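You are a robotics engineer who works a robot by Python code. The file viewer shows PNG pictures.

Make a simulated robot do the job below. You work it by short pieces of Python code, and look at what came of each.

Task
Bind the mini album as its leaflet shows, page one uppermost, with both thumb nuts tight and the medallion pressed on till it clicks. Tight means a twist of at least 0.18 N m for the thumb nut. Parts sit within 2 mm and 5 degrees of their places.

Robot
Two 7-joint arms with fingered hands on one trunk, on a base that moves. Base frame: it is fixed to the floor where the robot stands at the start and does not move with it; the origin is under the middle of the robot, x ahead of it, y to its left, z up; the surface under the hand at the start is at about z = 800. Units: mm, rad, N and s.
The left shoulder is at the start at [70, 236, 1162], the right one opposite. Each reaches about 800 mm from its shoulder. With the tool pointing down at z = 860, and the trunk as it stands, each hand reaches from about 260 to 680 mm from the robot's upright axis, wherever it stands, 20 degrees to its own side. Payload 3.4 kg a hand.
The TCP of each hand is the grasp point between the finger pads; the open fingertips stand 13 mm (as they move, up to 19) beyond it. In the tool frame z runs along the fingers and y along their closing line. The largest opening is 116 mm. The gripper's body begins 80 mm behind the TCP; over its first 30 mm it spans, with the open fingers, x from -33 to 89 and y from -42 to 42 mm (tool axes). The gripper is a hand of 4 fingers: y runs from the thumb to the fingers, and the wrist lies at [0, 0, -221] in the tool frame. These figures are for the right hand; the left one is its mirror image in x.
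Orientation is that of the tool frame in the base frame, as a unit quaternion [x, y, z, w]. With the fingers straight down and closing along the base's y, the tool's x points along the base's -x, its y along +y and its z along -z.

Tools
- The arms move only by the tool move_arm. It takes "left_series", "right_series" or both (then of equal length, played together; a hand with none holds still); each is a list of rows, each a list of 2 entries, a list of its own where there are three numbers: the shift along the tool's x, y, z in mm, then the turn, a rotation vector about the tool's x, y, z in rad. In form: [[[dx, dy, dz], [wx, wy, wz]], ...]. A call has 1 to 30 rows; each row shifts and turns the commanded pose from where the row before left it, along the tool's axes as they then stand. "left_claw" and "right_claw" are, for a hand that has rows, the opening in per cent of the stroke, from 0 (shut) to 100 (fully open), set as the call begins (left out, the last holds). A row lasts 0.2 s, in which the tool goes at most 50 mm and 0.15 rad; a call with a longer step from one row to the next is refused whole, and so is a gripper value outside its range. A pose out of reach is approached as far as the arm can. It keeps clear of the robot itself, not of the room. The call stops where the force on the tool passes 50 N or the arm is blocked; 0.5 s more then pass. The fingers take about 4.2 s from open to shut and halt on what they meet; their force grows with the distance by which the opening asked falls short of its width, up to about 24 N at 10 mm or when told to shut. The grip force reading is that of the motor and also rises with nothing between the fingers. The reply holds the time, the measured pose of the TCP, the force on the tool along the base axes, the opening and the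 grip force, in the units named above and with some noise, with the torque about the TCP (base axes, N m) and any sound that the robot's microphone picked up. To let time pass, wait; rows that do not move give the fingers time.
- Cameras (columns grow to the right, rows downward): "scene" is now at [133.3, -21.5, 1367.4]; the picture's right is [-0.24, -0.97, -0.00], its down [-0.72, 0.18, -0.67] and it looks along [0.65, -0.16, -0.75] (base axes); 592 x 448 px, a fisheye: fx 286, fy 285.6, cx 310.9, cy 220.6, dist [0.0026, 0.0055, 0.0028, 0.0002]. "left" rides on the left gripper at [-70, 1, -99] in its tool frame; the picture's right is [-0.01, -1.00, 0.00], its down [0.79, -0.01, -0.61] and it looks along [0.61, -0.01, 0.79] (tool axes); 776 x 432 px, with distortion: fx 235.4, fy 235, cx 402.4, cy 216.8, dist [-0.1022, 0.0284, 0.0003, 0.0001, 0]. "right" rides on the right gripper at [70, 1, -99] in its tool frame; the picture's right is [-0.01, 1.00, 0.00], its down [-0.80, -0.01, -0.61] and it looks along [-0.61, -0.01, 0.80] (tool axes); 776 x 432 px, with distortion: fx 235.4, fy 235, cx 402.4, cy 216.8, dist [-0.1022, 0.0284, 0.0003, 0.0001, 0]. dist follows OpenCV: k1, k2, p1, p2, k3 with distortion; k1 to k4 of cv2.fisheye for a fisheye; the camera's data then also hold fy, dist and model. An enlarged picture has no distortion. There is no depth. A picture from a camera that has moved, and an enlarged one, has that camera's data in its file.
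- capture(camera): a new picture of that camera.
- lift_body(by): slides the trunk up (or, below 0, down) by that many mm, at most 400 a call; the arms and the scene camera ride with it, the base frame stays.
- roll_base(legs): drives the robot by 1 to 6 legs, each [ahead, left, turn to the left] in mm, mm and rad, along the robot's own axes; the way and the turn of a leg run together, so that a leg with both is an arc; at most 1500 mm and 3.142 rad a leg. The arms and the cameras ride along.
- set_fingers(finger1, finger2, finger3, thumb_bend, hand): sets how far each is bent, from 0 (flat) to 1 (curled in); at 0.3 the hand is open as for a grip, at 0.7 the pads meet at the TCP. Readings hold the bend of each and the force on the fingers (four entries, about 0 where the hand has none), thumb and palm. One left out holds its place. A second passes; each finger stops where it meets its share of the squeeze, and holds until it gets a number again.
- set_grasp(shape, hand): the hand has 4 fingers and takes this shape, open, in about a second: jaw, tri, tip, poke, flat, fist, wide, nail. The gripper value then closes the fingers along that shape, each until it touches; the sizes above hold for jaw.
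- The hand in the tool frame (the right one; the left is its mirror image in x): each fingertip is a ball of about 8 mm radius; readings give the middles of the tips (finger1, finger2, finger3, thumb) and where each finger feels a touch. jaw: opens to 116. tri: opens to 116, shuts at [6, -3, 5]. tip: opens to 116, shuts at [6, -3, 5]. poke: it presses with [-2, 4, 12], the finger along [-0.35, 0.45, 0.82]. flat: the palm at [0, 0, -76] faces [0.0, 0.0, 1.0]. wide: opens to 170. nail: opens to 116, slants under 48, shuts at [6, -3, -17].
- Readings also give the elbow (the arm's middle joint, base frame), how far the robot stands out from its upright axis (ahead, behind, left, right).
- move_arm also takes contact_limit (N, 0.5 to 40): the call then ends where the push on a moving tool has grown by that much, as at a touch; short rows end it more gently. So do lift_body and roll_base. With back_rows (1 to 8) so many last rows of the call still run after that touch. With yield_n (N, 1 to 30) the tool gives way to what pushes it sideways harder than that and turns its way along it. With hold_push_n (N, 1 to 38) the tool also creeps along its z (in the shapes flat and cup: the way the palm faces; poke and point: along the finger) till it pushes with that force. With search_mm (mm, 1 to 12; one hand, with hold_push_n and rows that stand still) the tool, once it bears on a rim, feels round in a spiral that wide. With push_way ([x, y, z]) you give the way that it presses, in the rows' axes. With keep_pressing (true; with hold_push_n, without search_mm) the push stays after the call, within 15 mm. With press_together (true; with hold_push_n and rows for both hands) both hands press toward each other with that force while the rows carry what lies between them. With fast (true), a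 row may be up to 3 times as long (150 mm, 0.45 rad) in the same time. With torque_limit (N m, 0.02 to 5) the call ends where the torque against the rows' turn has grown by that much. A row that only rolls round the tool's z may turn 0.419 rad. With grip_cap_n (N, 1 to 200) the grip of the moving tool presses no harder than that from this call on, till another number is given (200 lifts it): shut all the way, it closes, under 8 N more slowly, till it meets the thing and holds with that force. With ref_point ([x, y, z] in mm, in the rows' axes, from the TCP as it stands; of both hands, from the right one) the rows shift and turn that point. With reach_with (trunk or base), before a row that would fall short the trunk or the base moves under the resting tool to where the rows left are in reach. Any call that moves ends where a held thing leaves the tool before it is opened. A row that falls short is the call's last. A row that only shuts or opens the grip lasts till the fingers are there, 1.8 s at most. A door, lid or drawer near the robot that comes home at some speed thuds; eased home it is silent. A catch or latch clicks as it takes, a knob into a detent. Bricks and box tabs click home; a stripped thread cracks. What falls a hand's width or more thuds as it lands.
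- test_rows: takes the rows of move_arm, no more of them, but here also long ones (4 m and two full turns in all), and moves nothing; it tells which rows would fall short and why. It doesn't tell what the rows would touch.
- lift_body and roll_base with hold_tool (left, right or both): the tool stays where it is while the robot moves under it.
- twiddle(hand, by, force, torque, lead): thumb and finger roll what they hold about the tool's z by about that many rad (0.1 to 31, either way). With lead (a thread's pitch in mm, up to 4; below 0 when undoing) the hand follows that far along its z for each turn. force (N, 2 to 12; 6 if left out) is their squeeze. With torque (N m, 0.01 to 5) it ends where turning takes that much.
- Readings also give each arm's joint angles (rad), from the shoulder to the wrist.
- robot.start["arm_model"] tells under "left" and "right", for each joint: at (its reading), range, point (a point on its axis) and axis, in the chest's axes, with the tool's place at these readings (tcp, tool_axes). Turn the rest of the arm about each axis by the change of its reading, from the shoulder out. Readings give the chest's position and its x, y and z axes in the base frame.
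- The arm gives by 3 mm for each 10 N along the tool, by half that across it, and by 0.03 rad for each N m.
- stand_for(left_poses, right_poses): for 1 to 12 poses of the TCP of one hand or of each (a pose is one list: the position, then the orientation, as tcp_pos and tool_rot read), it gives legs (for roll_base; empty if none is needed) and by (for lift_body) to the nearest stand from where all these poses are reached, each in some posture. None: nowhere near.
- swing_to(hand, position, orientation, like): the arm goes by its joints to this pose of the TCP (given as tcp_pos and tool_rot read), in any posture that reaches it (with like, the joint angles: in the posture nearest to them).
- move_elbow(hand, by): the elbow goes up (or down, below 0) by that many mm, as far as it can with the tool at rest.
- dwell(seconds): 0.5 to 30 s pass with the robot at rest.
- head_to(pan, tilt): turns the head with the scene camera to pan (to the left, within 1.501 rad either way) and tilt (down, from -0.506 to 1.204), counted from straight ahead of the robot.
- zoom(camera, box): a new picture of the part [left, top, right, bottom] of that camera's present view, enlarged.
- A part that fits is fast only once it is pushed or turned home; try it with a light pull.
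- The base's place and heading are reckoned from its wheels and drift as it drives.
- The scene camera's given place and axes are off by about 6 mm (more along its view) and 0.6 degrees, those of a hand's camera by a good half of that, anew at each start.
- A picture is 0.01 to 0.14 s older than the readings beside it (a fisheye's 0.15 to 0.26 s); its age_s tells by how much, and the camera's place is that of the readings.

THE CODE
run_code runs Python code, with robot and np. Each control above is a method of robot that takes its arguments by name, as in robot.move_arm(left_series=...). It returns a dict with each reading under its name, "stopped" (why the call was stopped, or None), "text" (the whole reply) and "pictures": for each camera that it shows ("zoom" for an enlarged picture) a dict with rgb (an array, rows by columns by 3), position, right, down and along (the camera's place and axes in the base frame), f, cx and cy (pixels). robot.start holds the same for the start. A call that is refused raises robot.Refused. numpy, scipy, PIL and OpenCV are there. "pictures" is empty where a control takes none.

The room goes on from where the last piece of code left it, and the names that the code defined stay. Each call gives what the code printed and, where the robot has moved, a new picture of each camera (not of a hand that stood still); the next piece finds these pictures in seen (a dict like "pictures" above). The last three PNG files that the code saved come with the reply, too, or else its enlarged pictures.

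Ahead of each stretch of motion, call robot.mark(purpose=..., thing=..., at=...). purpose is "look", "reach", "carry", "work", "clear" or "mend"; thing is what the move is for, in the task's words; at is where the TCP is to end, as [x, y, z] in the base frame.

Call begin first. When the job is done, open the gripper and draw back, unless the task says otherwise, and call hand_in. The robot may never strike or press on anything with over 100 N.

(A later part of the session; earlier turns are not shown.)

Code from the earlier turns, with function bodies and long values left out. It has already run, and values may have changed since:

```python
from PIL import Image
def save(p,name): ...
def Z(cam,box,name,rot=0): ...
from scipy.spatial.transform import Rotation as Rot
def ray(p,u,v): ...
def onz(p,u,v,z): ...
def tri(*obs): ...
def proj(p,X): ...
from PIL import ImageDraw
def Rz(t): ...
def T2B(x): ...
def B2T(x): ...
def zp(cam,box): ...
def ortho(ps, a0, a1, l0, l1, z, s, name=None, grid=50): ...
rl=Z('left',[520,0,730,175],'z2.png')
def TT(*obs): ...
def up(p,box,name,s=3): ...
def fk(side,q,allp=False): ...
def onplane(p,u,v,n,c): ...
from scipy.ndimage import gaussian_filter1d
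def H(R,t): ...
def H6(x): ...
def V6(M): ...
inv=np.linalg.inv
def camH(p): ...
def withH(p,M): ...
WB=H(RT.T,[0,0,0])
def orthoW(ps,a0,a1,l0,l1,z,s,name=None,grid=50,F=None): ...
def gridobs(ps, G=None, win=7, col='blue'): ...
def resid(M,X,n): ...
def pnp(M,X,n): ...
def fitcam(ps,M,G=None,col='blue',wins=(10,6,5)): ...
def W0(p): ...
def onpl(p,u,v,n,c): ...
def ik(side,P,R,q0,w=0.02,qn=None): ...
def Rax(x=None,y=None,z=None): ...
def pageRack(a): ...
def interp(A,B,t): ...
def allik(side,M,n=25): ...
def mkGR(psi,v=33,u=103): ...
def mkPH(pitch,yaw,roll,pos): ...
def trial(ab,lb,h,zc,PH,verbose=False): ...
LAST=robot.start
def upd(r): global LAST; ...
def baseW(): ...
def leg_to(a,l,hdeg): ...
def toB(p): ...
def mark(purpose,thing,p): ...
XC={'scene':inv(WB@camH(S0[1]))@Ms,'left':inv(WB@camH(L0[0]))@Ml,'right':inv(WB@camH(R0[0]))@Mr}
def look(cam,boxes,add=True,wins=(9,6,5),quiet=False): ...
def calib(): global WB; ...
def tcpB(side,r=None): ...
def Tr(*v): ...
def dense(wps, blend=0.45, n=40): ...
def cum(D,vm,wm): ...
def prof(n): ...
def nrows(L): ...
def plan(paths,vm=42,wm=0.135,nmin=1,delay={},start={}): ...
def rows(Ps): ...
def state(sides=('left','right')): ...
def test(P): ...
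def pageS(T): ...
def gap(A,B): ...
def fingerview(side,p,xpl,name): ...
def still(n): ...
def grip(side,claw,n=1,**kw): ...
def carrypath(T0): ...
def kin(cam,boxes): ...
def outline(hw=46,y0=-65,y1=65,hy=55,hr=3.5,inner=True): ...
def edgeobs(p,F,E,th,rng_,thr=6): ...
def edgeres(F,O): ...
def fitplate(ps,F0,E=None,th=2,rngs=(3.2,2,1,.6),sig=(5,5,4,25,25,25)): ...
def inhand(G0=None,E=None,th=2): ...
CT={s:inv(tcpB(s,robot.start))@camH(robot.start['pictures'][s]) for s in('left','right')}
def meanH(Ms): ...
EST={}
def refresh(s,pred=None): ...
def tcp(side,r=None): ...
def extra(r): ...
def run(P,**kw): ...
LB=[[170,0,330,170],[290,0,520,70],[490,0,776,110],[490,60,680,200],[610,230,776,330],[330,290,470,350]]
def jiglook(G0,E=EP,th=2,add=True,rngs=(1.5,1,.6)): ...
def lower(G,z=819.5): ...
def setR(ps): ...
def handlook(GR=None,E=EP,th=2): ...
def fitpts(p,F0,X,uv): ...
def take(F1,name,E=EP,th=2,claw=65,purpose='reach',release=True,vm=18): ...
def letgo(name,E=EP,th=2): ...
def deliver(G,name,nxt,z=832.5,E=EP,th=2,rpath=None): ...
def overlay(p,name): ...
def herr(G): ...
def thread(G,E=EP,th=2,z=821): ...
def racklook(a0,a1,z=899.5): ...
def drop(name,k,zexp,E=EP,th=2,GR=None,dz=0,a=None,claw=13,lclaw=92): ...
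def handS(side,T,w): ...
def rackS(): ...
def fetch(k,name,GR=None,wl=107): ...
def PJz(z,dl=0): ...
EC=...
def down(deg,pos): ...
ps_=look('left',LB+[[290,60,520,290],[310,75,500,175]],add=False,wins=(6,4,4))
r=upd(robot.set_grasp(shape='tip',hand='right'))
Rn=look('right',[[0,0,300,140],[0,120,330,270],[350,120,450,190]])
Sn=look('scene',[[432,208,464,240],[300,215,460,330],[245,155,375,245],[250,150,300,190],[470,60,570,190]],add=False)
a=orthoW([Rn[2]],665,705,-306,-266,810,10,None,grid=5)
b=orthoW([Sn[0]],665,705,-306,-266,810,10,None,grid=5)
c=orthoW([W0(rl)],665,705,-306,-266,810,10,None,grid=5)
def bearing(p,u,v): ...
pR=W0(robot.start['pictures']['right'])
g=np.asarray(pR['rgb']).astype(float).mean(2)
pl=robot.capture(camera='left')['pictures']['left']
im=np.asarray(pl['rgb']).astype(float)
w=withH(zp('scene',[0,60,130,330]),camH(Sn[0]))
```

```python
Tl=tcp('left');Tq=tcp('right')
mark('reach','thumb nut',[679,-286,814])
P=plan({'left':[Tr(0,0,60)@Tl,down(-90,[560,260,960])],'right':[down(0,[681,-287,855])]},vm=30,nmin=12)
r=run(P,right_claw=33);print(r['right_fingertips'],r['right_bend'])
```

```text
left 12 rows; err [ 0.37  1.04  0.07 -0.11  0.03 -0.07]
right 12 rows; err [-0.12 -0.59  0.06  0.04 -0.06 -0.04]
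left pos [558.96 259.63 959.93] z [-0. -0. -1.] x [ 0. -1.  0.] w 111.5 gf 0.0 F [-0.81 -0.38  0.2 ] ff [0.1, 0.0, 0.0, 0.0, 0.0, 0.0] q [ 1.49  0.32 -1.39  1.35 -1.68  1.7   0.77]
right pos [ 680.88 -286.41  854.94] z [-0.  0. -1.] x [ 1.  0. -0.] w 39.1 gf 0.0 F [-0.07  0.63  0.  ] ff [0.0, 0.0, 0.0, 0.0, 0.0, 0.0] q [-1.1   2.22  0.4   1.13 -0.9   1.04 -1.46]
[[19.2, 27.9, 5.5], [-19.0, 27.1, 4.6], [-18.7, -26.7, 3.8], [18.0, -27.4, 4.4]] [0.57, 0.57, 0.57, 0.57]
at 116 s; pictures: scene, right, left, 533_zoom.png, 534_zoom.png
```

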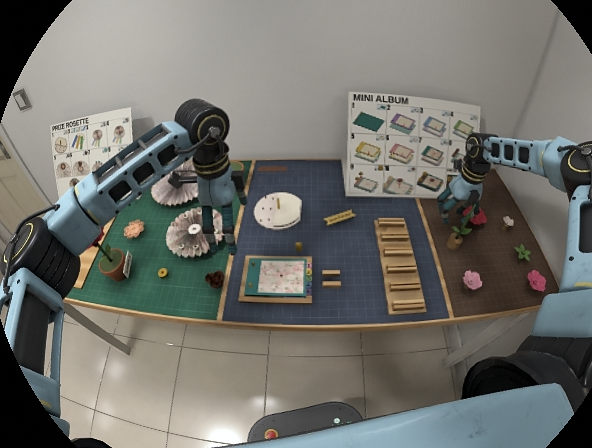

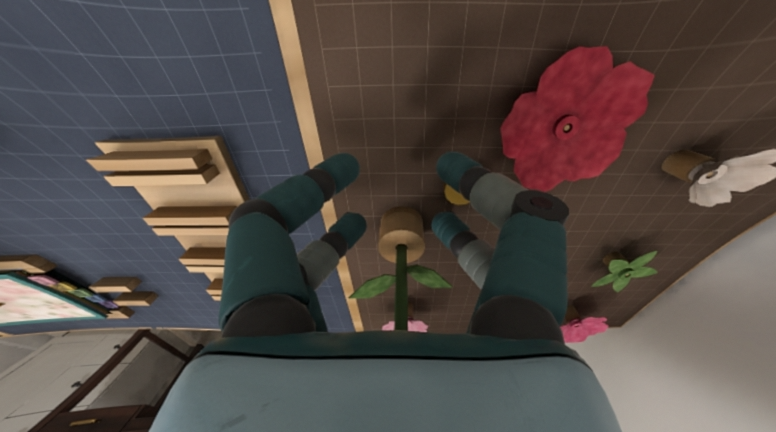

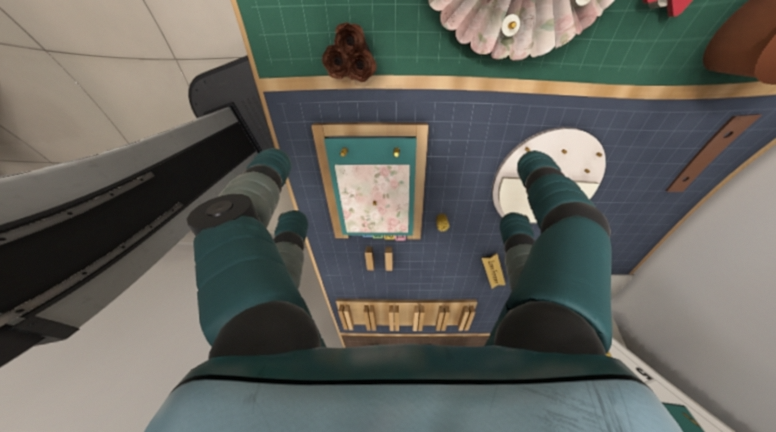

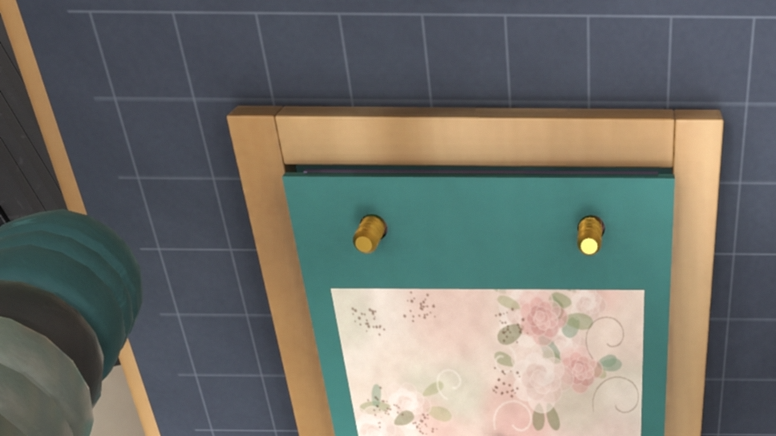

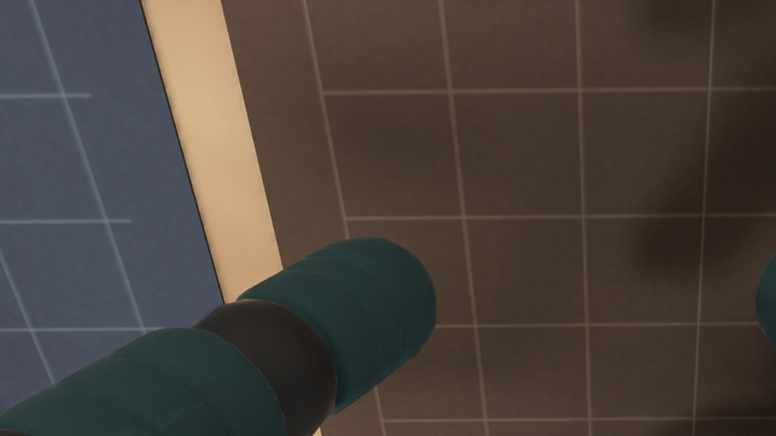

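```python
print(LAST['text'][-400:])
Rn=look('right',[[0,0,300,140],[0,120,330,270],[370,140,530,290]]);setR(Rn);save(Rn[2],'z1.png')
Sn=look('scene',[[432,195,495,255],[300,215,460,330],[245,155,375,245],[235,245,320,310]],add=False);save(Sn[0],'z2.png')
Lw=look('left',[[270,70,520,290],[560,90,776,250],[330,230,500,345],[590,250,776,420]]);save(Lw[3],'z3.png')
```

```text
w a turn about the tool's z of: [3.665, -2.269]
right joints allow a turn about the tool's z of: [4.712, -1.571]
trunk travel left (down, up): [-669.0, 271.0]
robot x, y, heading: [89.4, 49.1, -0.185]
stands out: [601.0, 263.0, 362.0, 576.0]
chest position: [94.7, 47.1, 1161.7]
chest axes: [[0.9827, -0.1849, -0.0032], [0.1849, 0.9828, 0.0014], [0.0029, -0.002, 1.0]]
head pan, tilt: [-0.239, 0.838]
right 83 0.045 dpos [ 0.33 -0.91  1.58] drot [0.06 0.01 0.02]
scene 481 0.132 dpos [-0.37 -0.37  0.54] drot [-0.01 -0.01  0.02]
left 366 0.106 dpos [ 1.26 -0.22  0.38] drot [-0.02 -0.03  0.11]
at 116 s; pictures: z1.png, z2.png, z3.png
```

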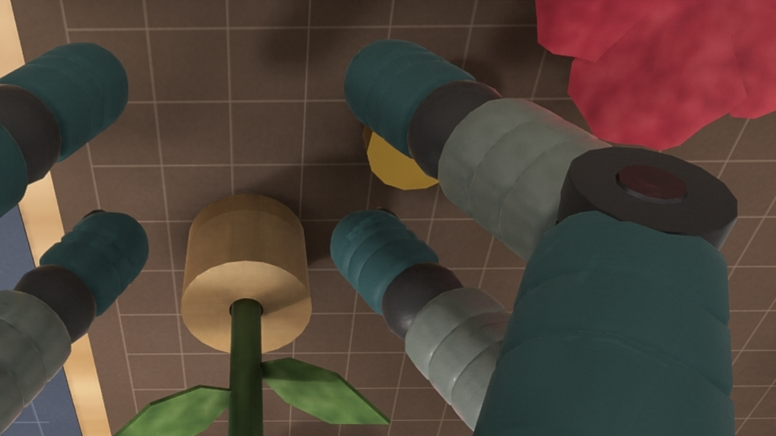

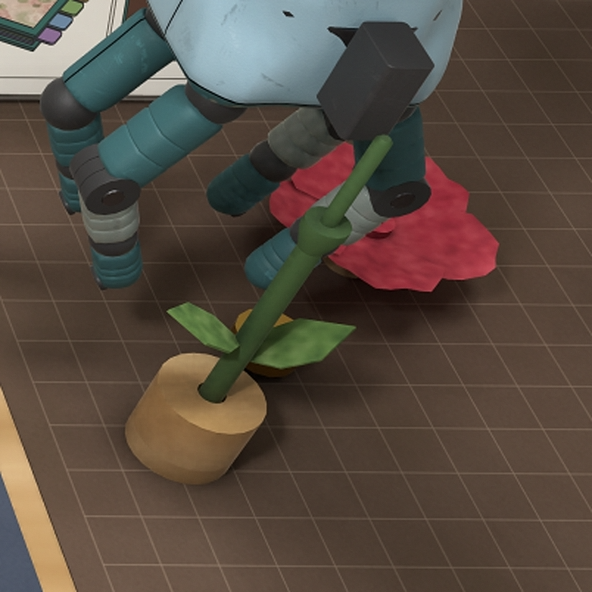

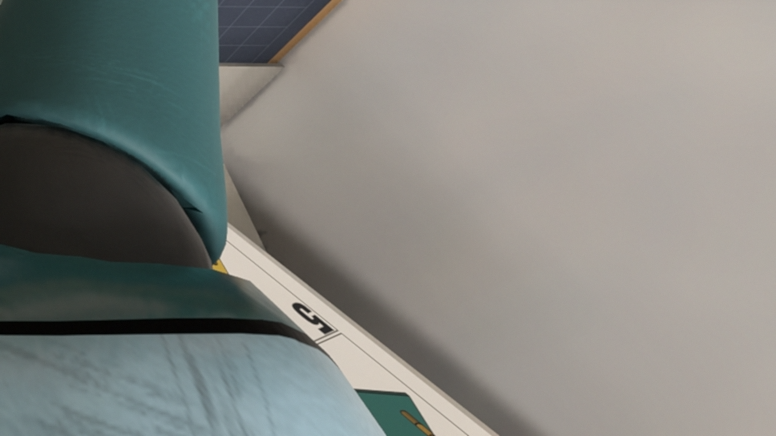

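```python
a=orthoW([Rn[2]],590,730,-400,-250,812.3,4,None,grid=10);b=orthoW([Sn[0]],590,730,-400,-250,812.3,4,None,grid=10)
Image.fromarray(np.hstack([a,b])).save('z1.png')
def circ(P):
    P=np.array(P)[:,:2];A=np.c_[2*P,np.ones(len(P))];s=np.linalg.lstsq(A,(P**2).sum(1),rcond=None)[0];return s[:2],np.sqrt(s[2]+s[0]**2+s[1]**2)
print(circ([onz(Rn[2],u,v,812.3) for u,v in[(373,131),(367,150),(371,170),(384,183),(404,189),(425,189),(439,181)]]))
print('leafR',tri((Rn[2],391,424),(Sn[0],356,327)),'leafL',tri((Rn[2],116,436),(Sn[0],166,313)),'stembase',tri((Rn[2],246,309),(Sn[0],213,391)))
Rf=withH(zp('right',[480,30,680,200]),camH(Rn[0]));orthoW([Rf],650,770,-440,-320,822,4,'z2.png',grid=10)
print('stem top',onpl(Sn[0],384,142,[1,0,0],622))
```

```text
(array([ 662.27, -332.29]), np.float64(12.849914886735675))
leafR (array([ 621.66, -321.35,  866.6 ]), array([0.04, 0.04])) leafL (array([ 623.83, -257.85,  870.29]), array([1.13, 1.13])) stembase (array([ 622.33, -288.22,  830.24]), array([0.39, 0.39]))
stem top [ 622.   -288.57  953.76]
at 116 s; pictures: z1.png, z2.png
```

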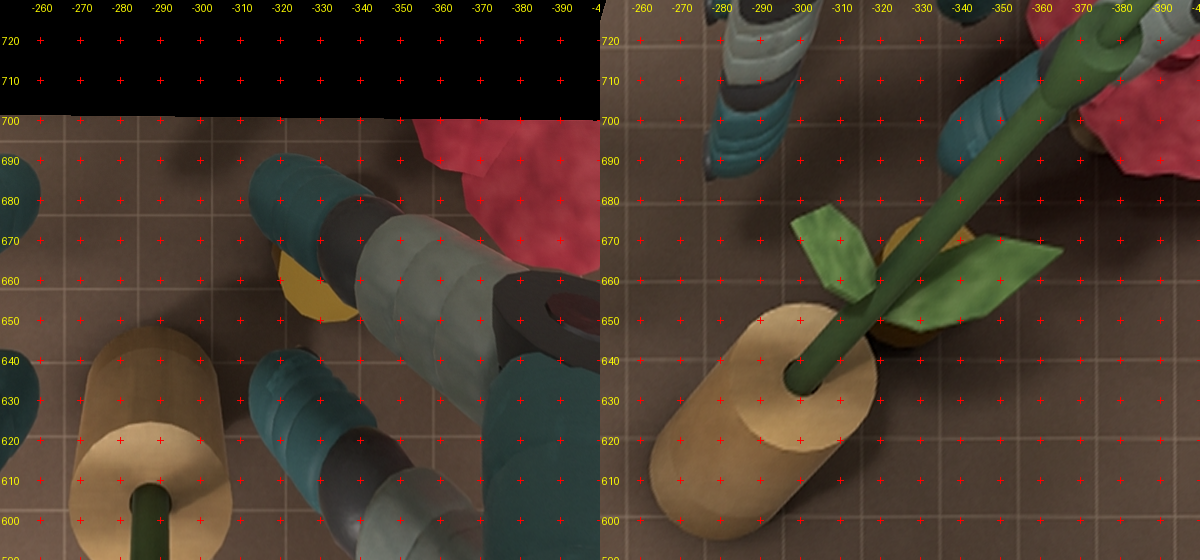

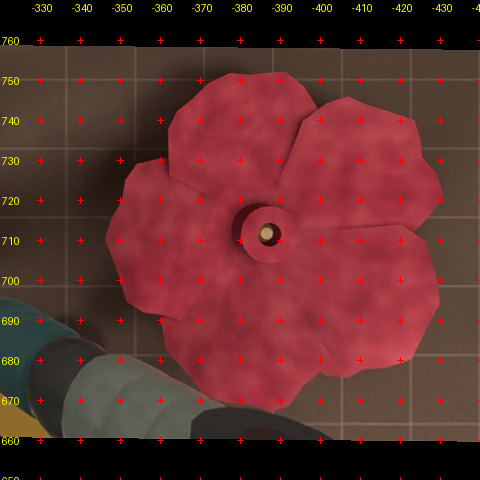

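```python
def handS2(side,T,w):
    S=handS(side,np.eye(4),w)[:-6];m=1 if side=='right' else -1
    X=[[sx*23,sy*32,z,10] for sx in(-1,-.5,0,.5,1) for sy in(-1,-.66,-.33,0,.33,.66,1) for z in(-86,-100,-113)]+[[0,0,z,37] for z in(-125,-140,-155,-170)]+[[0,0,-221,48],[m*76,0,-106,18],[m*50,0,-115,12]]
    S=np.vstack([S,np.array(X,float)]);S[:,:3]=S[:,:3]@T[:3,:3].T+T[:3,3];return S
def ring(c,r,z,rr=1,n=40): t=np.linspace(0,2*np.pi,n,endpoint=False);return np.c_[c[0]+r*np.cos(t),c[1]+r*np.sin(t),z+0*t,rr+0*t]
stem=np.array([[622.3,-288.4,z,8.5 if 912<z<928 else 4.5] for z in range(830,952,4)])
leaf=np.array([[622+k*8*np.sin(np.pi*t),-288.4+s*(4+29*t),848+20*t,1.5] for t in np.linspace(0,1,10) for k in(-1,0,1) for s in(-1,1)])
holder=np.vstack([ring((622.3,-288.3),17.5,z) for z in(805,815,822,830)])
flower=np.vstack([ring((710,-387),r,z) for r in(25,42) for z in(818,828)])
OB=dict(stem=stem,leaf=leaf,holder=holder,flower=flower)
PIN=np.array([19,0,5.])
def pinch(deg,tilt,pos,m=1):
    T=down(deg,pos)@H(Rot.from_rotvec([0,np.radians(tilt),0]).as_matrix(),[0,0,0]);return T@Tr(-m*PIN[0],0,-PIN[2])
NR=np.array([662.3,-332.3,808.5])
for deg in(-40,-46,-52):
    for tilt in(-6,-9):
        T=pinch(deg,tilt,NR);print(deg,tilt,T[:3,2],[{k:round(gap(handS2('right',Tr(0,0,dz)@T,w),o),1) for k,o in OB.items()} for w,dz in((23,0),(70,0),(70,40))])
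```

```text
-40 -6 [-0.08  0.07 -0.99] [{'stem': np.float64(9.7), 'leaf': np.float64(9.1), 'holder': np.float64(-2.4), 'flower': np.float64(19.5)}, {'stem': np.float64(9.7), 'leaf': np.float64(13.2), 'holder': np.float64(14.0), 'flower': np.float64(25.0)}, {'stem': np.float64(12.3), 'leaf': np.float64(16.8), 'holder': np.float64(22.9), 'flower': np.float64(32.3)}]
-40 -9 [-0.12  0.1  -0.99] [{'stem': np.float64(14.5), 'leaf': np.float64(10.6), 'holder': np.float64(-2.6), 'flower': np.float64(18.4)}, {'stem': np.float64(14.5), 'leaf': np.float64(14.7), 'holder': np.float64(14.0), 'flower': np.float64(23.8)}, {'stem': np.float64(17.2), 'leaf': np.float64(16.7), 'holder': np.float64(24.4), 'flower': np.float64(32.3)}]
-46 -6 [-0.07  0.08 -0.99] [{'stem': np.float64(10.1), 'leaf': np.float64(4.9), 'holder': np.float64(1.3), 'flower': np.float64(22.5)}, {'stem': np.float64(10.1), 'leaf': np.float64(9.1), 'holder': np.float64(19.7), 'flower': np.float64(29.3)}, {'stem': np.float64(12.7), 'leaf': np.float64(12.9), 'holder': np.float64(27.2), 'flower': np.float64(35.9)}]
-46 -9 [-0.11  0.11 -0.99] [{'stem': np.float64(14.9), 'leaf': np.float64(6.4), 'holder': np.float64(1.2), 'flower': np.float64(21.6)}, {'stem': np.float64(14.9), 'leaf': np.float64(10.6), 'holder': np.float64(19.7), 'flower': np.float64(28.2)}, {'stem': np.float64(17.7), 'leaf': np.float64(12.9), 'holder': np.float64(28.6), 'flower': np.float64(35.9)}]
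-52 -6 [-0.06  0.08 -0.99] [{'stem': np.float64(10.3), 'leaf': np.float64(1.0), 'holder': np.float64(-0.3), 'flower': np.float64(22.5)}, {'stem': np.float64(10.3), 'leaf': np.float64(5.4), 'holder': np.float64(17.4), 'flower': np.float64(29.1)}, {'stem': np.float64(12.9), 'leaf': np.float64(9.1), 'holder': np.float64(25.4), 'flower': np.float64(35.8)}]
-52 -9 [-0.1   0.12 -0.99] [{'stem': np.float64(15.0), 'leaf': np.float64(2.3), 'holder': np.float64(-0.4), 'flower': np.float64(21.4)}, {'stem': np.float64(15.0), 'leaf': np.float64(6.6), 'holder': np.float64(17.4), 'flower': np.float64(28.0)}, {'stem': np.float64(17.8), 'leaf': np.float64(8.8), 'holder': np.float64(26.8), 'flower': np.float64(35.8)}]
at 116 s; pictures: none, as the robot has not moved
```

```python
Tg=pinch(-44,-6,NR);Tp=Tr(0,0,36)@Tg
mid=interp(tcp('right'),Tp,.5);mid[:3,3]+=[8,-8,2]
P=plan({'right':[mid,Tp]},vm=25)
print({k:round(min(gap(handS2('right',T,70),o) for T in P['right']),1) for k,o in OB.items()})
print(robot.test_rows(right_series=rows(P['right']+[interp(Tp,Tg,.5),Tg]))['text'])
```

```text
{'stem': np.float64(11.9), 'leaf': np.float64(11.1), 'holder': np.float64(23.4), 'flower': np.float64(12.3)}
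every row is in reach
right fingertips at the last pose, as now bent (base frame): [[433.0, -588.0, 809.0], [420.0, -553.0, 814.0], [471.0, -534.0, 814.0], [484.0, -569.0, 810.0]]
at 116 s; pictures: scene
```

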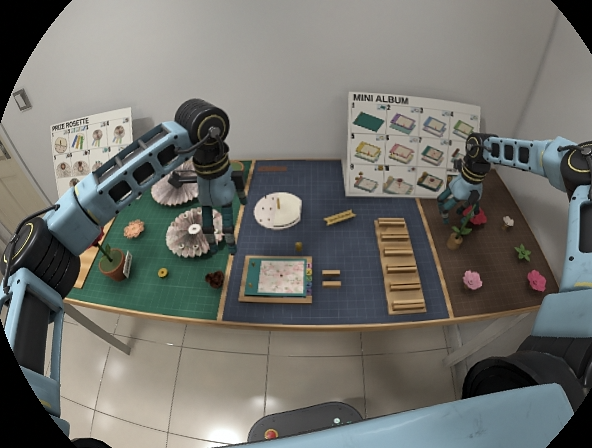

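```python
mark('reach','thumb nut',Tg[:3,3])
r=run(P,right_claw=60,grip_cap_n=9)
Rn=look('right',[[0,0,300,200],[0,150,260,400],[340,90,460,170]]);setR(Rn);state(['right'])
orthoW([Rn[2]],640,685,-355,-310,812.3,10,'z1.png',grid=5)
```

```text
right 8 rows; err [-0.17 -0.66  0.18 -0.    0.16 -0.01]
right pos [ 649.41 -318.93  851.3 ] z [-0.07  0.07 -0.99] x [ 0.72 -0.69 -0.1 ] w 68.9 gf 0.1 F [-0.16  0.59 -0.3 ] ff [0.1, 0.0, 0.1, 0.1, 0.0, 0.0] q [-1.06  2.17  0.28  1.11 -0.76  1.09 -0.86]
right 64 0.071 dpos [0.51 0.52 0.23] drot [ 0.04  0.02 -0.1 ]
right pos [ 649.55 -318.4   850.78] z [-0.07  0.07 -1.  ] x [ 0.72 -0.69 -0.1 ] w 68.9 gf 0.1 F [-0.16  0.59 -0.3 ] ff [0.1, 0.0, 0.1, 0.1, 0.0, 0.0] q [-1.06  2.17  0.28  1.11 -0.76  1.09 -0.86]
at 118 s; pictures: scene, right, z1.png
```

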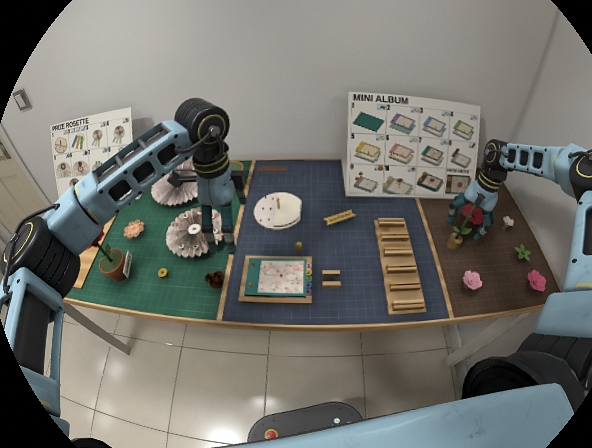

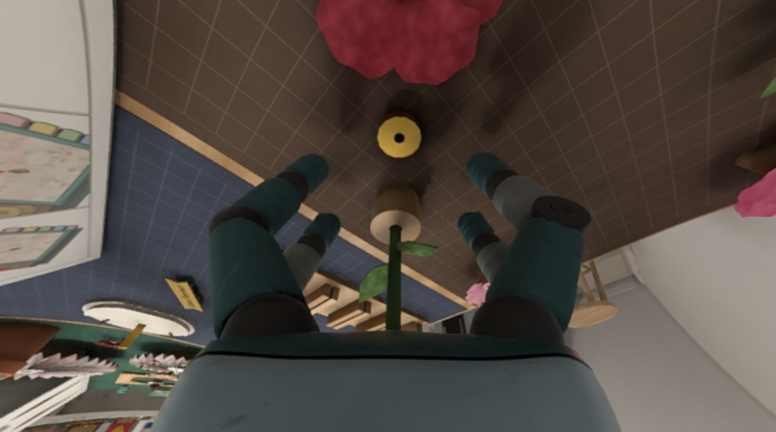

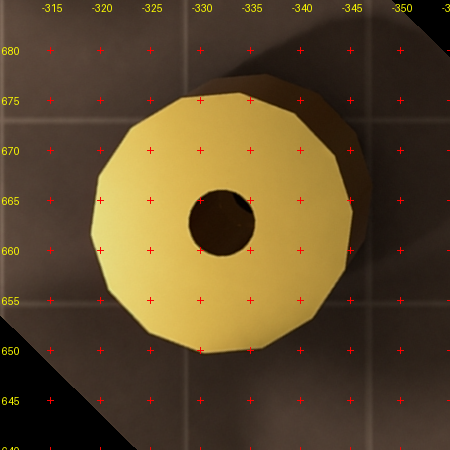

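```python
NR=np.array([662.7,-332.2,808.3]);Tg=pinch(-44,-6,NR)
r=run(plan({'right':[Tg]},vm=12),contact_limit=5)
Rn=look('right',[[0,0,300,200],[0,150,260,400],[290,110,510,235]]);setR(Rn);state(['right'])
def tipsW(s): T=tcp(s);return np.array(LAST[s+'_fingertips'])@T[:3,:3].T+T[:3,3]
print(tipsW('right'))
def drawballs(p,C,rad,name):
    im=Image.fromarray(np.asarray(p['rgb']).astype(np.uint8));d=ImageDraw.Draw(im)
    for c in C:
        v=c-p['position'];v/=np.linalg.norm(v);e1=np.cross(v,[.3,.5,.1]);e1/=np.linalg.norm(e1);e2=np.cross(v,e1)
        for t in np.linspace(0,2*np.pi,24,endpoint=False):
            u,w=proj(p,c+rad*(np.cos(t)*e1+np.sin(t)*e2));d.ellipse([u-.7,w-.7,u+.7,w+.7],fill=(255,0,0))
    im.save(name)
drawballs(Rn[2],tipsW('right'),8,'z1.png')
```

```text
right 5 rows; err [ 1.88 -0.29 -5.78  0.35  0.26  0.42]
right pos [ 651.46 -320.95  820.81] z [-0.07  0.07 -0.99] x [ 0.71 -0.7  -0.1 ] w 69.0 gf 0.1 F [ 0.89 -0.25  0.6 ] ff [0.1, 0.0, 0.1, 0.0, 0.0, 0.0] q [-1.15  2.38 -0.04  1.04 -0.26  0.95 -1.09]
>> right hand out of reach, approached as far as the arm can: row 5 (row 5: joint 1 at its end (1 is at the shoulder); short by 4.0 mm and 0.0 rad)
right 57 0.055 dpos [-1.39 -0.82 -1.73] drot [ 0.02 -0.02 -0.02]
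right pos [ 650.31 -321.22  819.6 ] z [-0.07  0.07 -0.99] x [ 0.71 -0.7  -0.1 ] w 69.0 gf 0.1 F [ 0.89 -0.25  0.6 ] ff [0.1, 0.0, 0.1, 0.0, 0.0, 0.0] q [-1.15  2.38 -0.04  1.04 -0.26  0.95 -1.09]
[[ 633.35 -364.36  812.74]
 [ 606.69 -338.64  816.18]
 [ 666.1  -277.15  817.77]
 [ 693.85 -303.11  813.84]]
at 120 s; pictures: scene, right, z1.png
```

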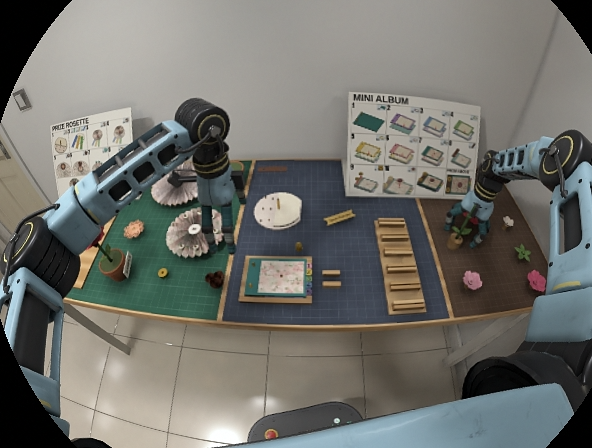

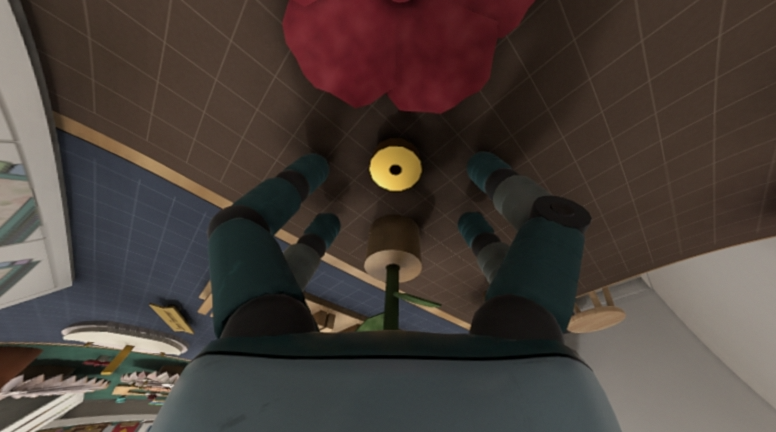

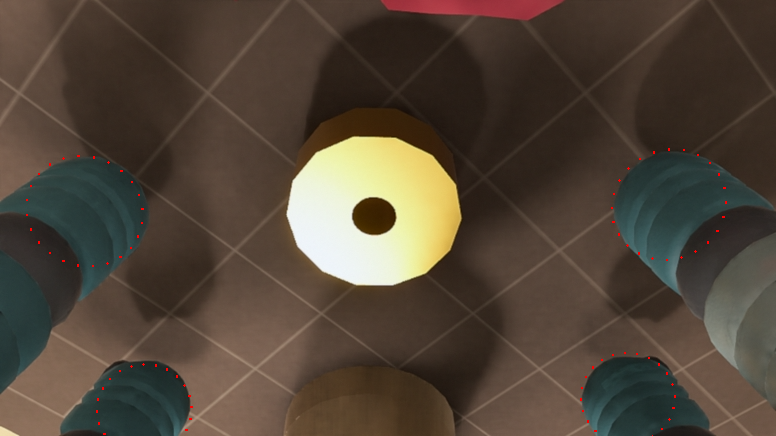

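```python
mark('reach','thumb nut',Tg[:3,3])
r=upd(robot.move_elbow(hand='right',by=-90));extra(r);refresh('right')
Rn=look('right',[[0,0,300,200],[0,150,260,400],[290,110,510,235]]);setR(Rn);state(['right']);print(r['right_elbow'])
print(V6(inv(tcp('right'))@Tg)*[1,1,1,57.3,57.3,57.3],onz(Rn[2],374,216,812.3))
drawballs(Rn[2],tipsW('right'),8,'z1.png')
```

```text
>> right hand out of reach, approached as far as the arm can: row 1
right 56 0.057 dpos [-1.43 -0.85 -1.69] drot [ 0.03 -0.02 -0.02]
right pos [ 650.37 -321.2   819.58] z [-0.07  0.07 -1.  ] x [ 0.71 -0.7  -0.1 ] w 69.0 gf 0.0 F [-0.26  0.54  0.3 ] ff [0.0, 0.1, 0.0, 0.0, 0.0, 0.0] q [-1.15  2.38 -0.04  1.04 -0.26  0.95 -1.09]
[271.6, -416.4, 1217.2]
[-1.42 -0.62  4.49 -0.27 -0.28 -0.43] [ 662.7  -332.03  812.3 ]
at 120 s; pictures: scene, z1.png
```

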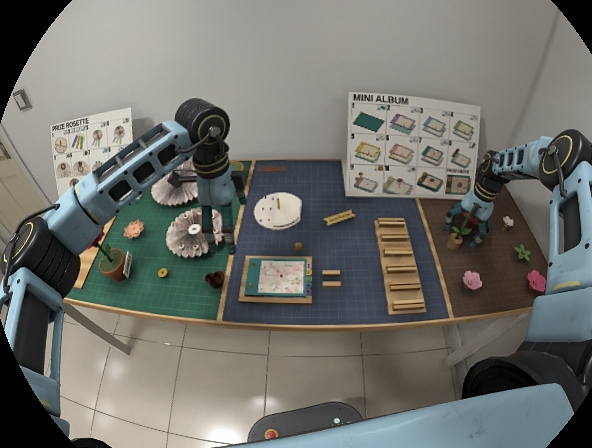

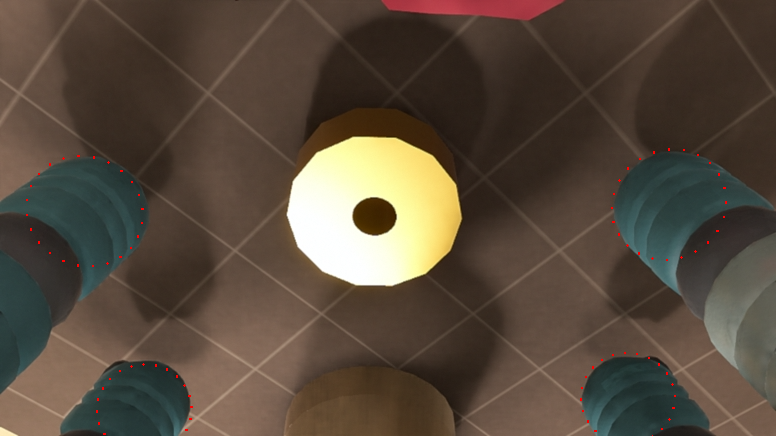

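```python
print(robot.test_rows(right_series=still(1))['text'])
print([toB(t) for t in tipsW('right')])
print(robot.test_rows(right_series=rows([tcp('right'),Tg]))['text'])
print(robot.test_rows(right_series=rows([tcp('right'),Tr(0,0,5)@Tg]))['text'])
print(LAST['chest position'])
```

```text
every row is in reach
right fingertips at the last pose, as now bent (base frame): [[418.0, -596.0, 813.0], [404.0, -560.0, 817.0], [485.0, -530.0, 818.0], [498.0, -565.0, 814.0]]
[[417.6, -595.2, 812.3], [404.4, -560.6, 815.7], [484.3, -530.2, 817.2], [498.4, -565.5, 813.3]]
right hand would fall short: row 1 (row 1: joint 1 at its end (1 is at the shoulder); short by 3.0 mm and 0.0 rad; another posture of the arm reaches the last pose; with reach_with the robot looks for a place from which the rows are in reach)
right fingertips at the last pose, as now bent (base frame): [[418.0, -594.0, 809.0], [404.0, -559.0, 813.0], [484.0, -528.0, 814.0], [498.0, -563.0, 809.0]]
every row is in reach
right fingertips at the last pose, as now bent (base frame): [[418.0, -594.0, 814.0], [404.0, -559.0, 818.0], [484.0, -528.0, 819.0], [498.0, -563.0, 814.0]]
[94.7, 47.1, 1162.4]
at 120 s; pictures: scene
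```

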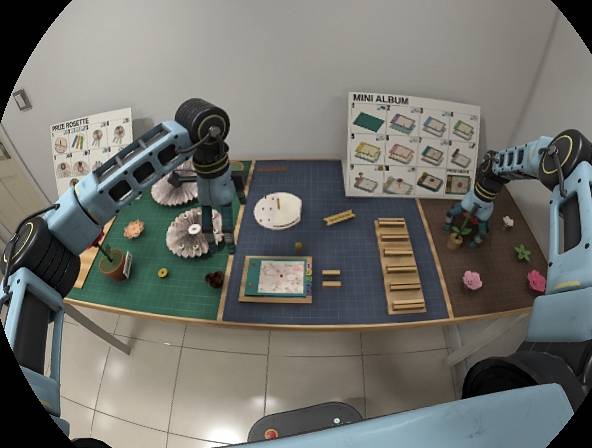

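```python
r=upd(robot.lift_body(by=-15,hold_tool='both'));extra(r);refresh('right');refresh('left')
NB=[[0,0,300,200],[0,150,260,400],[290,110,510,235]]
Rn=look('right',NB);setR(Rn);state()
r=run({'right':[tcp('right'),interp(tcp('right'),Tg,.5),Tg]},contact_limit=5)
Rn=look('right',NB);setR(Rn);print(V6(inv(tcp('right'))@Tg)*[1,1,1,57.3,57.3,57.3]);print(tipsW('right'))
drawballs(Rn[2],tipsW('right'),8,'z1.png')
```

```text
right 55 0.044 dpos [ 0.7  -1.25  0.31] drot [-0.06 -0.08  0.1 ]
left pos [557.93 259.96 960.56] z [-0. -0. -1.] x [ 0. -1.  0.] w 111.5 gf 0.0 F [0.27 0.13 0.6 ] ff [0.1, 0.1, 0.0, 0.0, 0.0, 0.0] q [ 1.53  0.31 -1.4   1.35 -1.65  1.71  0.77]
right pos [ 650.18 -320.89  820.37] z [-0.07  0.07 -1.  ] x [ 0.71 -0.7  -0.1 ] w 69.0 gf 0.2 F [-0.24 -0.67 -0.9 ] ff [0.0, 0.1, 0.0, 0.0, 0.0, 0.0] q [-1.09  2.39 -0.07  1.07 -0.26  0.96 -1.08]
right 2 rows; err [ 0.5   0.42 -0.42 -0.03 -0.05  0.03]
right pos [ 649.58 -320.12  815.62] z [-0.08  0.07 -0.99] x [ 0.71 -0.69 -0.11] w 69.0 gf 0.0 F [-0.47 -1.11  1.9 ] ff [1.0, 0.0, 0.0, 0.0, 1.8, 0.1] q [-1.11  2.37 -0.02  1.06 -0.32  0.98 -1.06]
>> right_touch: [[23.1, 46.8, 12.7], -, -, [22.5, -46.9, 12.7]]
right 55 0.049 dpos [-0.61 -0.3  -0.25] drot [ 0.05  0.07 -0.08]
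[-0.41 -1.28 -0.04  0.11  0.05 -0.02]
[[ 632.22 -363.93  808.51]
 [ 605.39 -338.42  812.14]
 [ 664.3  -276.45  813.15]
 [ 692.49 -302.58  808.57]]
at 122 s; pictures: scene, right, z1.png
```

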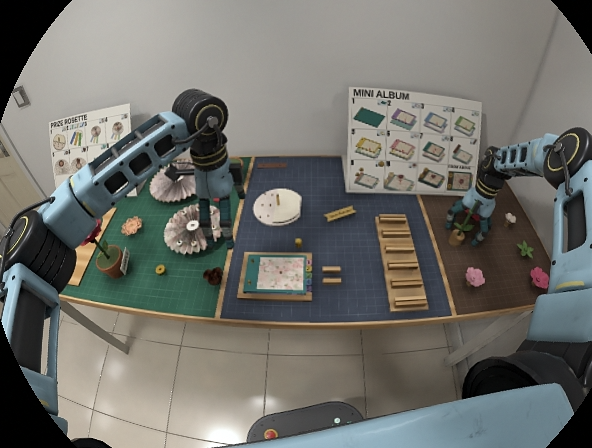

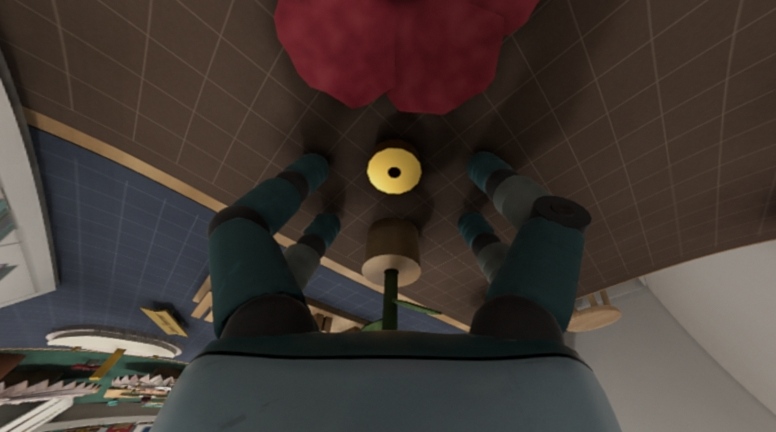

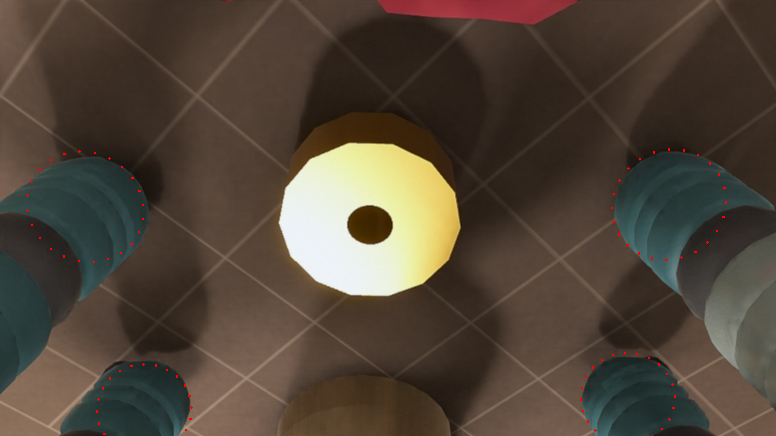

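```python
r=run({'right':[tcp('right'),Tr(0,0,1.1)@Tg]})
r=upd(robot.set_fingers(finger1=0.7,thumb_bend=0.7,hand='right'));extra(r);print(r['right_shape'],r['right_bend'],r['right_fingertips'])
Rn=look('right',NB,add=False);setR(Rn);state(['right']);print(tipsW('right'))
drawballs(Rn[2],tipsW('right'),8,'z1.png')
```

```text
right 1 rows; err [ 0.29 -0.53  0.35 -0.04 -0.03  0.01]
right pos [ 650.03 -319.23  815.98] z [-0.08  0.07 -0.99] x [ 0.72 -0.69 -0.11] w 68.9 gf 0.1 F [-1.1  -0.96  2.5 ] ff [0.5, 0.1, 0.0, 0.1, 1.3, 0.0] q [-1.11  2.37 -0.02  1.06 -0.32  0.97 -1.06]
>> right_touch: [[22.6, 47.4, 13.1], -, -, [22.5, -46.9, 13.6]]
>> right_touch: [-, -, -, [23.8, -37.9, 16.1]]
fingers [0.52, 0.46, 0.46, 0.58] [[19.5, 34.5, 5.2], [-18.5, 43.0, 5.1], [-19.3, -42.5, 4.0], [18.3, -34.2, 7.5]]
right 57 0.04 dpos [ 0.57 -0.08 -0.35] drot [-0.01 -0.04 -0.05]
right pos [ 651.3  -317.58  818.11] z [-0.07  0.08 -0.99] x [ 0.72 -0.69 -0.1 ] w 53.1 gf 3.0 F [0.87 0.96 6.8 ] ff [0.0, 0.0, 0.0, 0.0, 6.5, 0.1] q [-1.1   2.37 -0.02  1.06 -0.32  0.97 -1.07]
[[ 641.01 -355.49  810.72]
 [ 607.86 -335.42  814.58]
 [ 666.65 -273.35  816.38]
 [ 687.63 -304.99  809.05]]
at 124 s; pictures: scene, right, z1.png
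```

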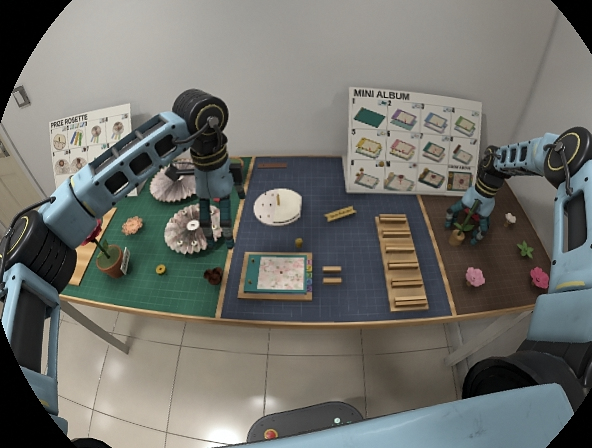

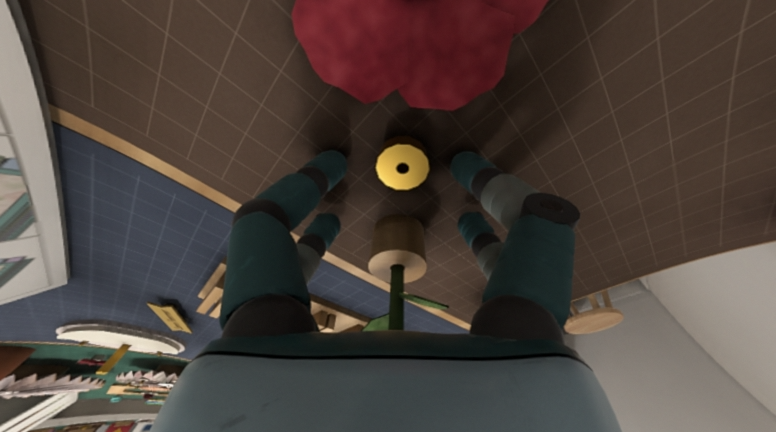

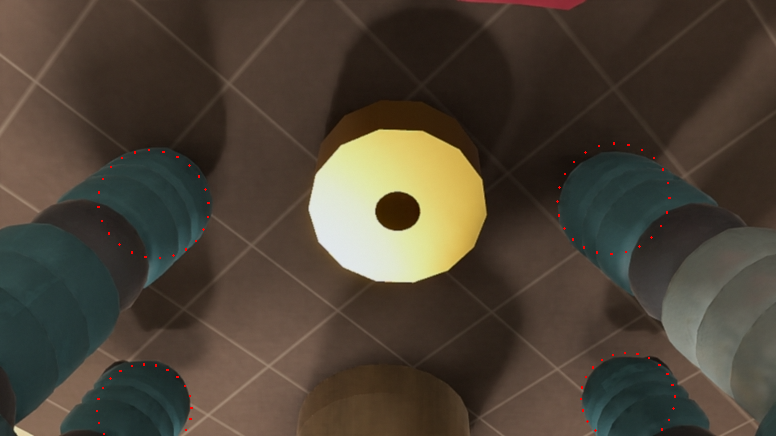

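```python
NR=np.array([662.7,-332.2,809.6]);Tg=pinch(-46.5,-8,NR)
print({k:round(gap(handS2('right',Tg,20),o),1) for k,o in OB.items()})
for d1,d2 in[((-4,-9,20),(-12,-30,60)),((-8,-10,18),(-20,-30,60)),((-5,-14,20),(-15,-35,60))]:
    P=plan({'right':[Tr(*d1)@Tg,Tr(*d2)@Tg,Tr(-40,-50,190)@Tg]},vm=6,start={'right':Tg})
    print({k:round(min(gap(handS2('right',T,20),o) for T in P['right'][2:]),1) for k,o in OB.items()})
```

```text
{'stem': np.float64(13.3), 'leaf': np.float64(5.3), 'holder': np.float64(0.9), 'flower': np.float64(21.5)}
{'stem': np.float64(13.5), 'leaf': np.float64(2.1), 'holder': np.float64(0.0), 'flower': np.float64(17.3)}
{'stem': np.float64(11.4), 'leaf': np.float64(-3.6), 'holder': np.float64(-2.4), 'flower': np.float64(19.1)}
{'stem': np.float64(14.3), 'leaf': np.float64(2.4), 'holder': np.float64(0.6), 'flower': np.float64(14.5)}
at 124 s; pictures: none, as the robot has not moved
```

```python
def nutS(T):
    S=np.vstack([ring(NR,13,z,0.1,16) for z in(800.2,812)]);D=T@inv(Tg);S[:,:3]=S[:,:3]@D[:3,:3].T+D[:3,3];return S
for d1,d2 in[((2,-12,22),(4,-34,62)),((4,-10,22),(10,-34,62)),((3,-15,25),(6,-34,62))]:
    P=plan({'right':[Tr(*d1)@Tg,Tr(*d2)@Tg,Tr(-20,-50,190)@Tg]},vm=6,start={'right':Tg})
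    print({k:round(min(gap(np.vstack([handS2('right',T,20),nutS(T)]),o) for T in P['right'][2:]),1) for k,o in OB.items()})
# the arm is sprung up by the thumb: plan from the commanded pose
def cmdpose(s):
    t=robot.test_rows(**{s+'_series':still(1)})['text'];X=np.array(eval(t.split('(base frame): ')[1].split('\n')[0]))
    X=X@WB[:3,:3].T+WB[:3,3];return Tr(*(X-tipsW(s)).mean(0))@tcp(s)
Tc=cmdpose('right');print(Tc[:3,3],tcp('right')[:3,3],Tg[:3,3])
```

```text
{'stem': np.float64(14.9), 'leaf': np.float64(9.7), 'holder': np.float64(2.2), 'flower': np.float64(4.3)}
{'stem': np.float64(14.9), 'leaf': np.float64(8.1), 'holder': np.float64(2.6), 'flower': np.float64(3.8)}
{'stem': np.float64(15.1), 'leaf': np.float64(10.0), 'holder': np.float64(2.4), 'flower': np.float64(3.2)}
[ 650.54 -318.48  816.39] [ 651.3  -317.58  818.11] [ 650.23 -319.06  817.2 ]
at 124 s; pictures: scene
```

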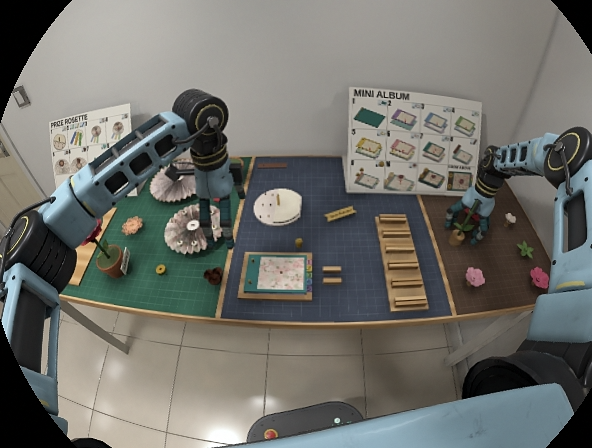

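```python
mark('reach','thumb nut',Tg[:3,3])
Tg1=Tr(0,0,0.3)@Tg
r=run({'right':[Tc,Tg1]+[Tg1]*6},right_claw=29);print(r['right_shape'],r['right_fingertips'])
Rn=look('right',NB,add=False);setR(Rn);print(V6(inv(tcp('right'))@Tg)*[1,1,1,57.3,57.3,57.3]);print(tipsW('right'))
drawballs(Rn[2],tipsW('right'),8,'z1.png')
```

```text
right 7 rows; err [-0.23 -0.12  0.12 -0.21 -0.14  0.05]
right pos [ 650.14 -318.8   817.41] z [-0.1   0.1  -0.99] x [ 0.68 -0.72 -0.14] w 34.4 gf 0.0 F [-0.5  -0.12  0.  ] ff [0.2, 0.0, 0.1, 0.1, 0.0, 0.0] q [-1.15  2.37  0.    1.   -0.29  1.04 -1.05]
>> right_touch: [[22.8, 26.4, 14.4], -, -, -]
tip [[19.1, 24.5, 4.8], [-18.6, 24.7, 4.6], [-18.5, -25.8, 5.3], [18.6, -25.2, 4.1]]
right 52 0.049 dpos [-1.26 -1.03 -0.67] drot [-0.04  0.01  0.01]
[ 0.88 -0.87 -0.37  0.41  0.3  -0.13]
[[ 643.65 -349.09  809.63]
 [ 617.9  -322.13  815.27]
 [ 654.57 -287.42  814.2 ]
 [ 679.47 -314.64  810.03]]
at 125 s; pictures: scene, right, z1.png
```

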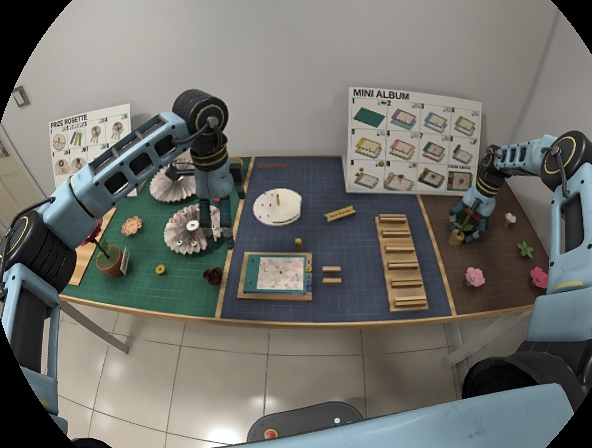

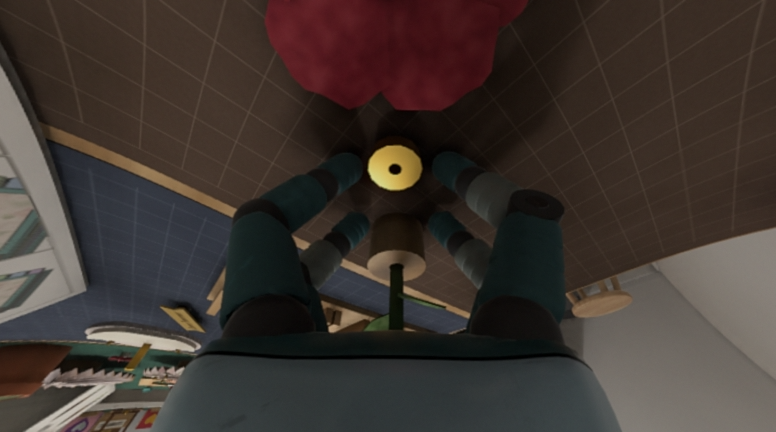

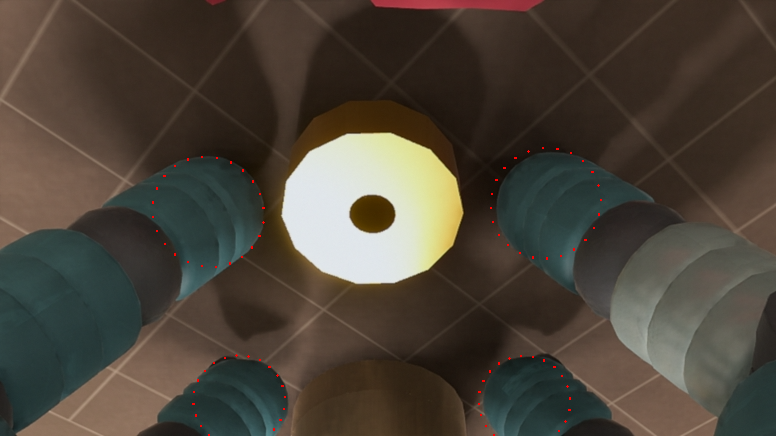

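```python
r=grip('right',17,n=3,grip_cap_n=10)
Rn=look('right',NB,add=False);setR(Rn);drawballs(Rn[2],tipsW('right'),8,'z1.png')
```

```text
right pos [ 648.96 -318.99  816.96] z [-0.1   0.1  -0.99] x [ 0.68 -0.72 -0.14] w 21.0 gf 2.0 F [0.77 0.25 1.  ] ff [3.7, 0.0, 0.0, 0.1, 2.6, 0.0] q [-1.15  2.37  0.    1.   -0.29  1.04 -1.05]
[[19.4, 17.7, 5.7], [-18.7, 13.4, 3.0], [-18.8, -13.9, 2.6], [18.9, -20.5, 4.3]]
>> right_touch: [[19.0, 13.7, 5.8], -, -, [20.3, -12.9, 4.0]]
right 51 0.043 dpos [-1.42 -1.04 -0.61] drot [-0.02 -0.01  0.01]
at 127 s; pictures: scene, right, z1.png
```

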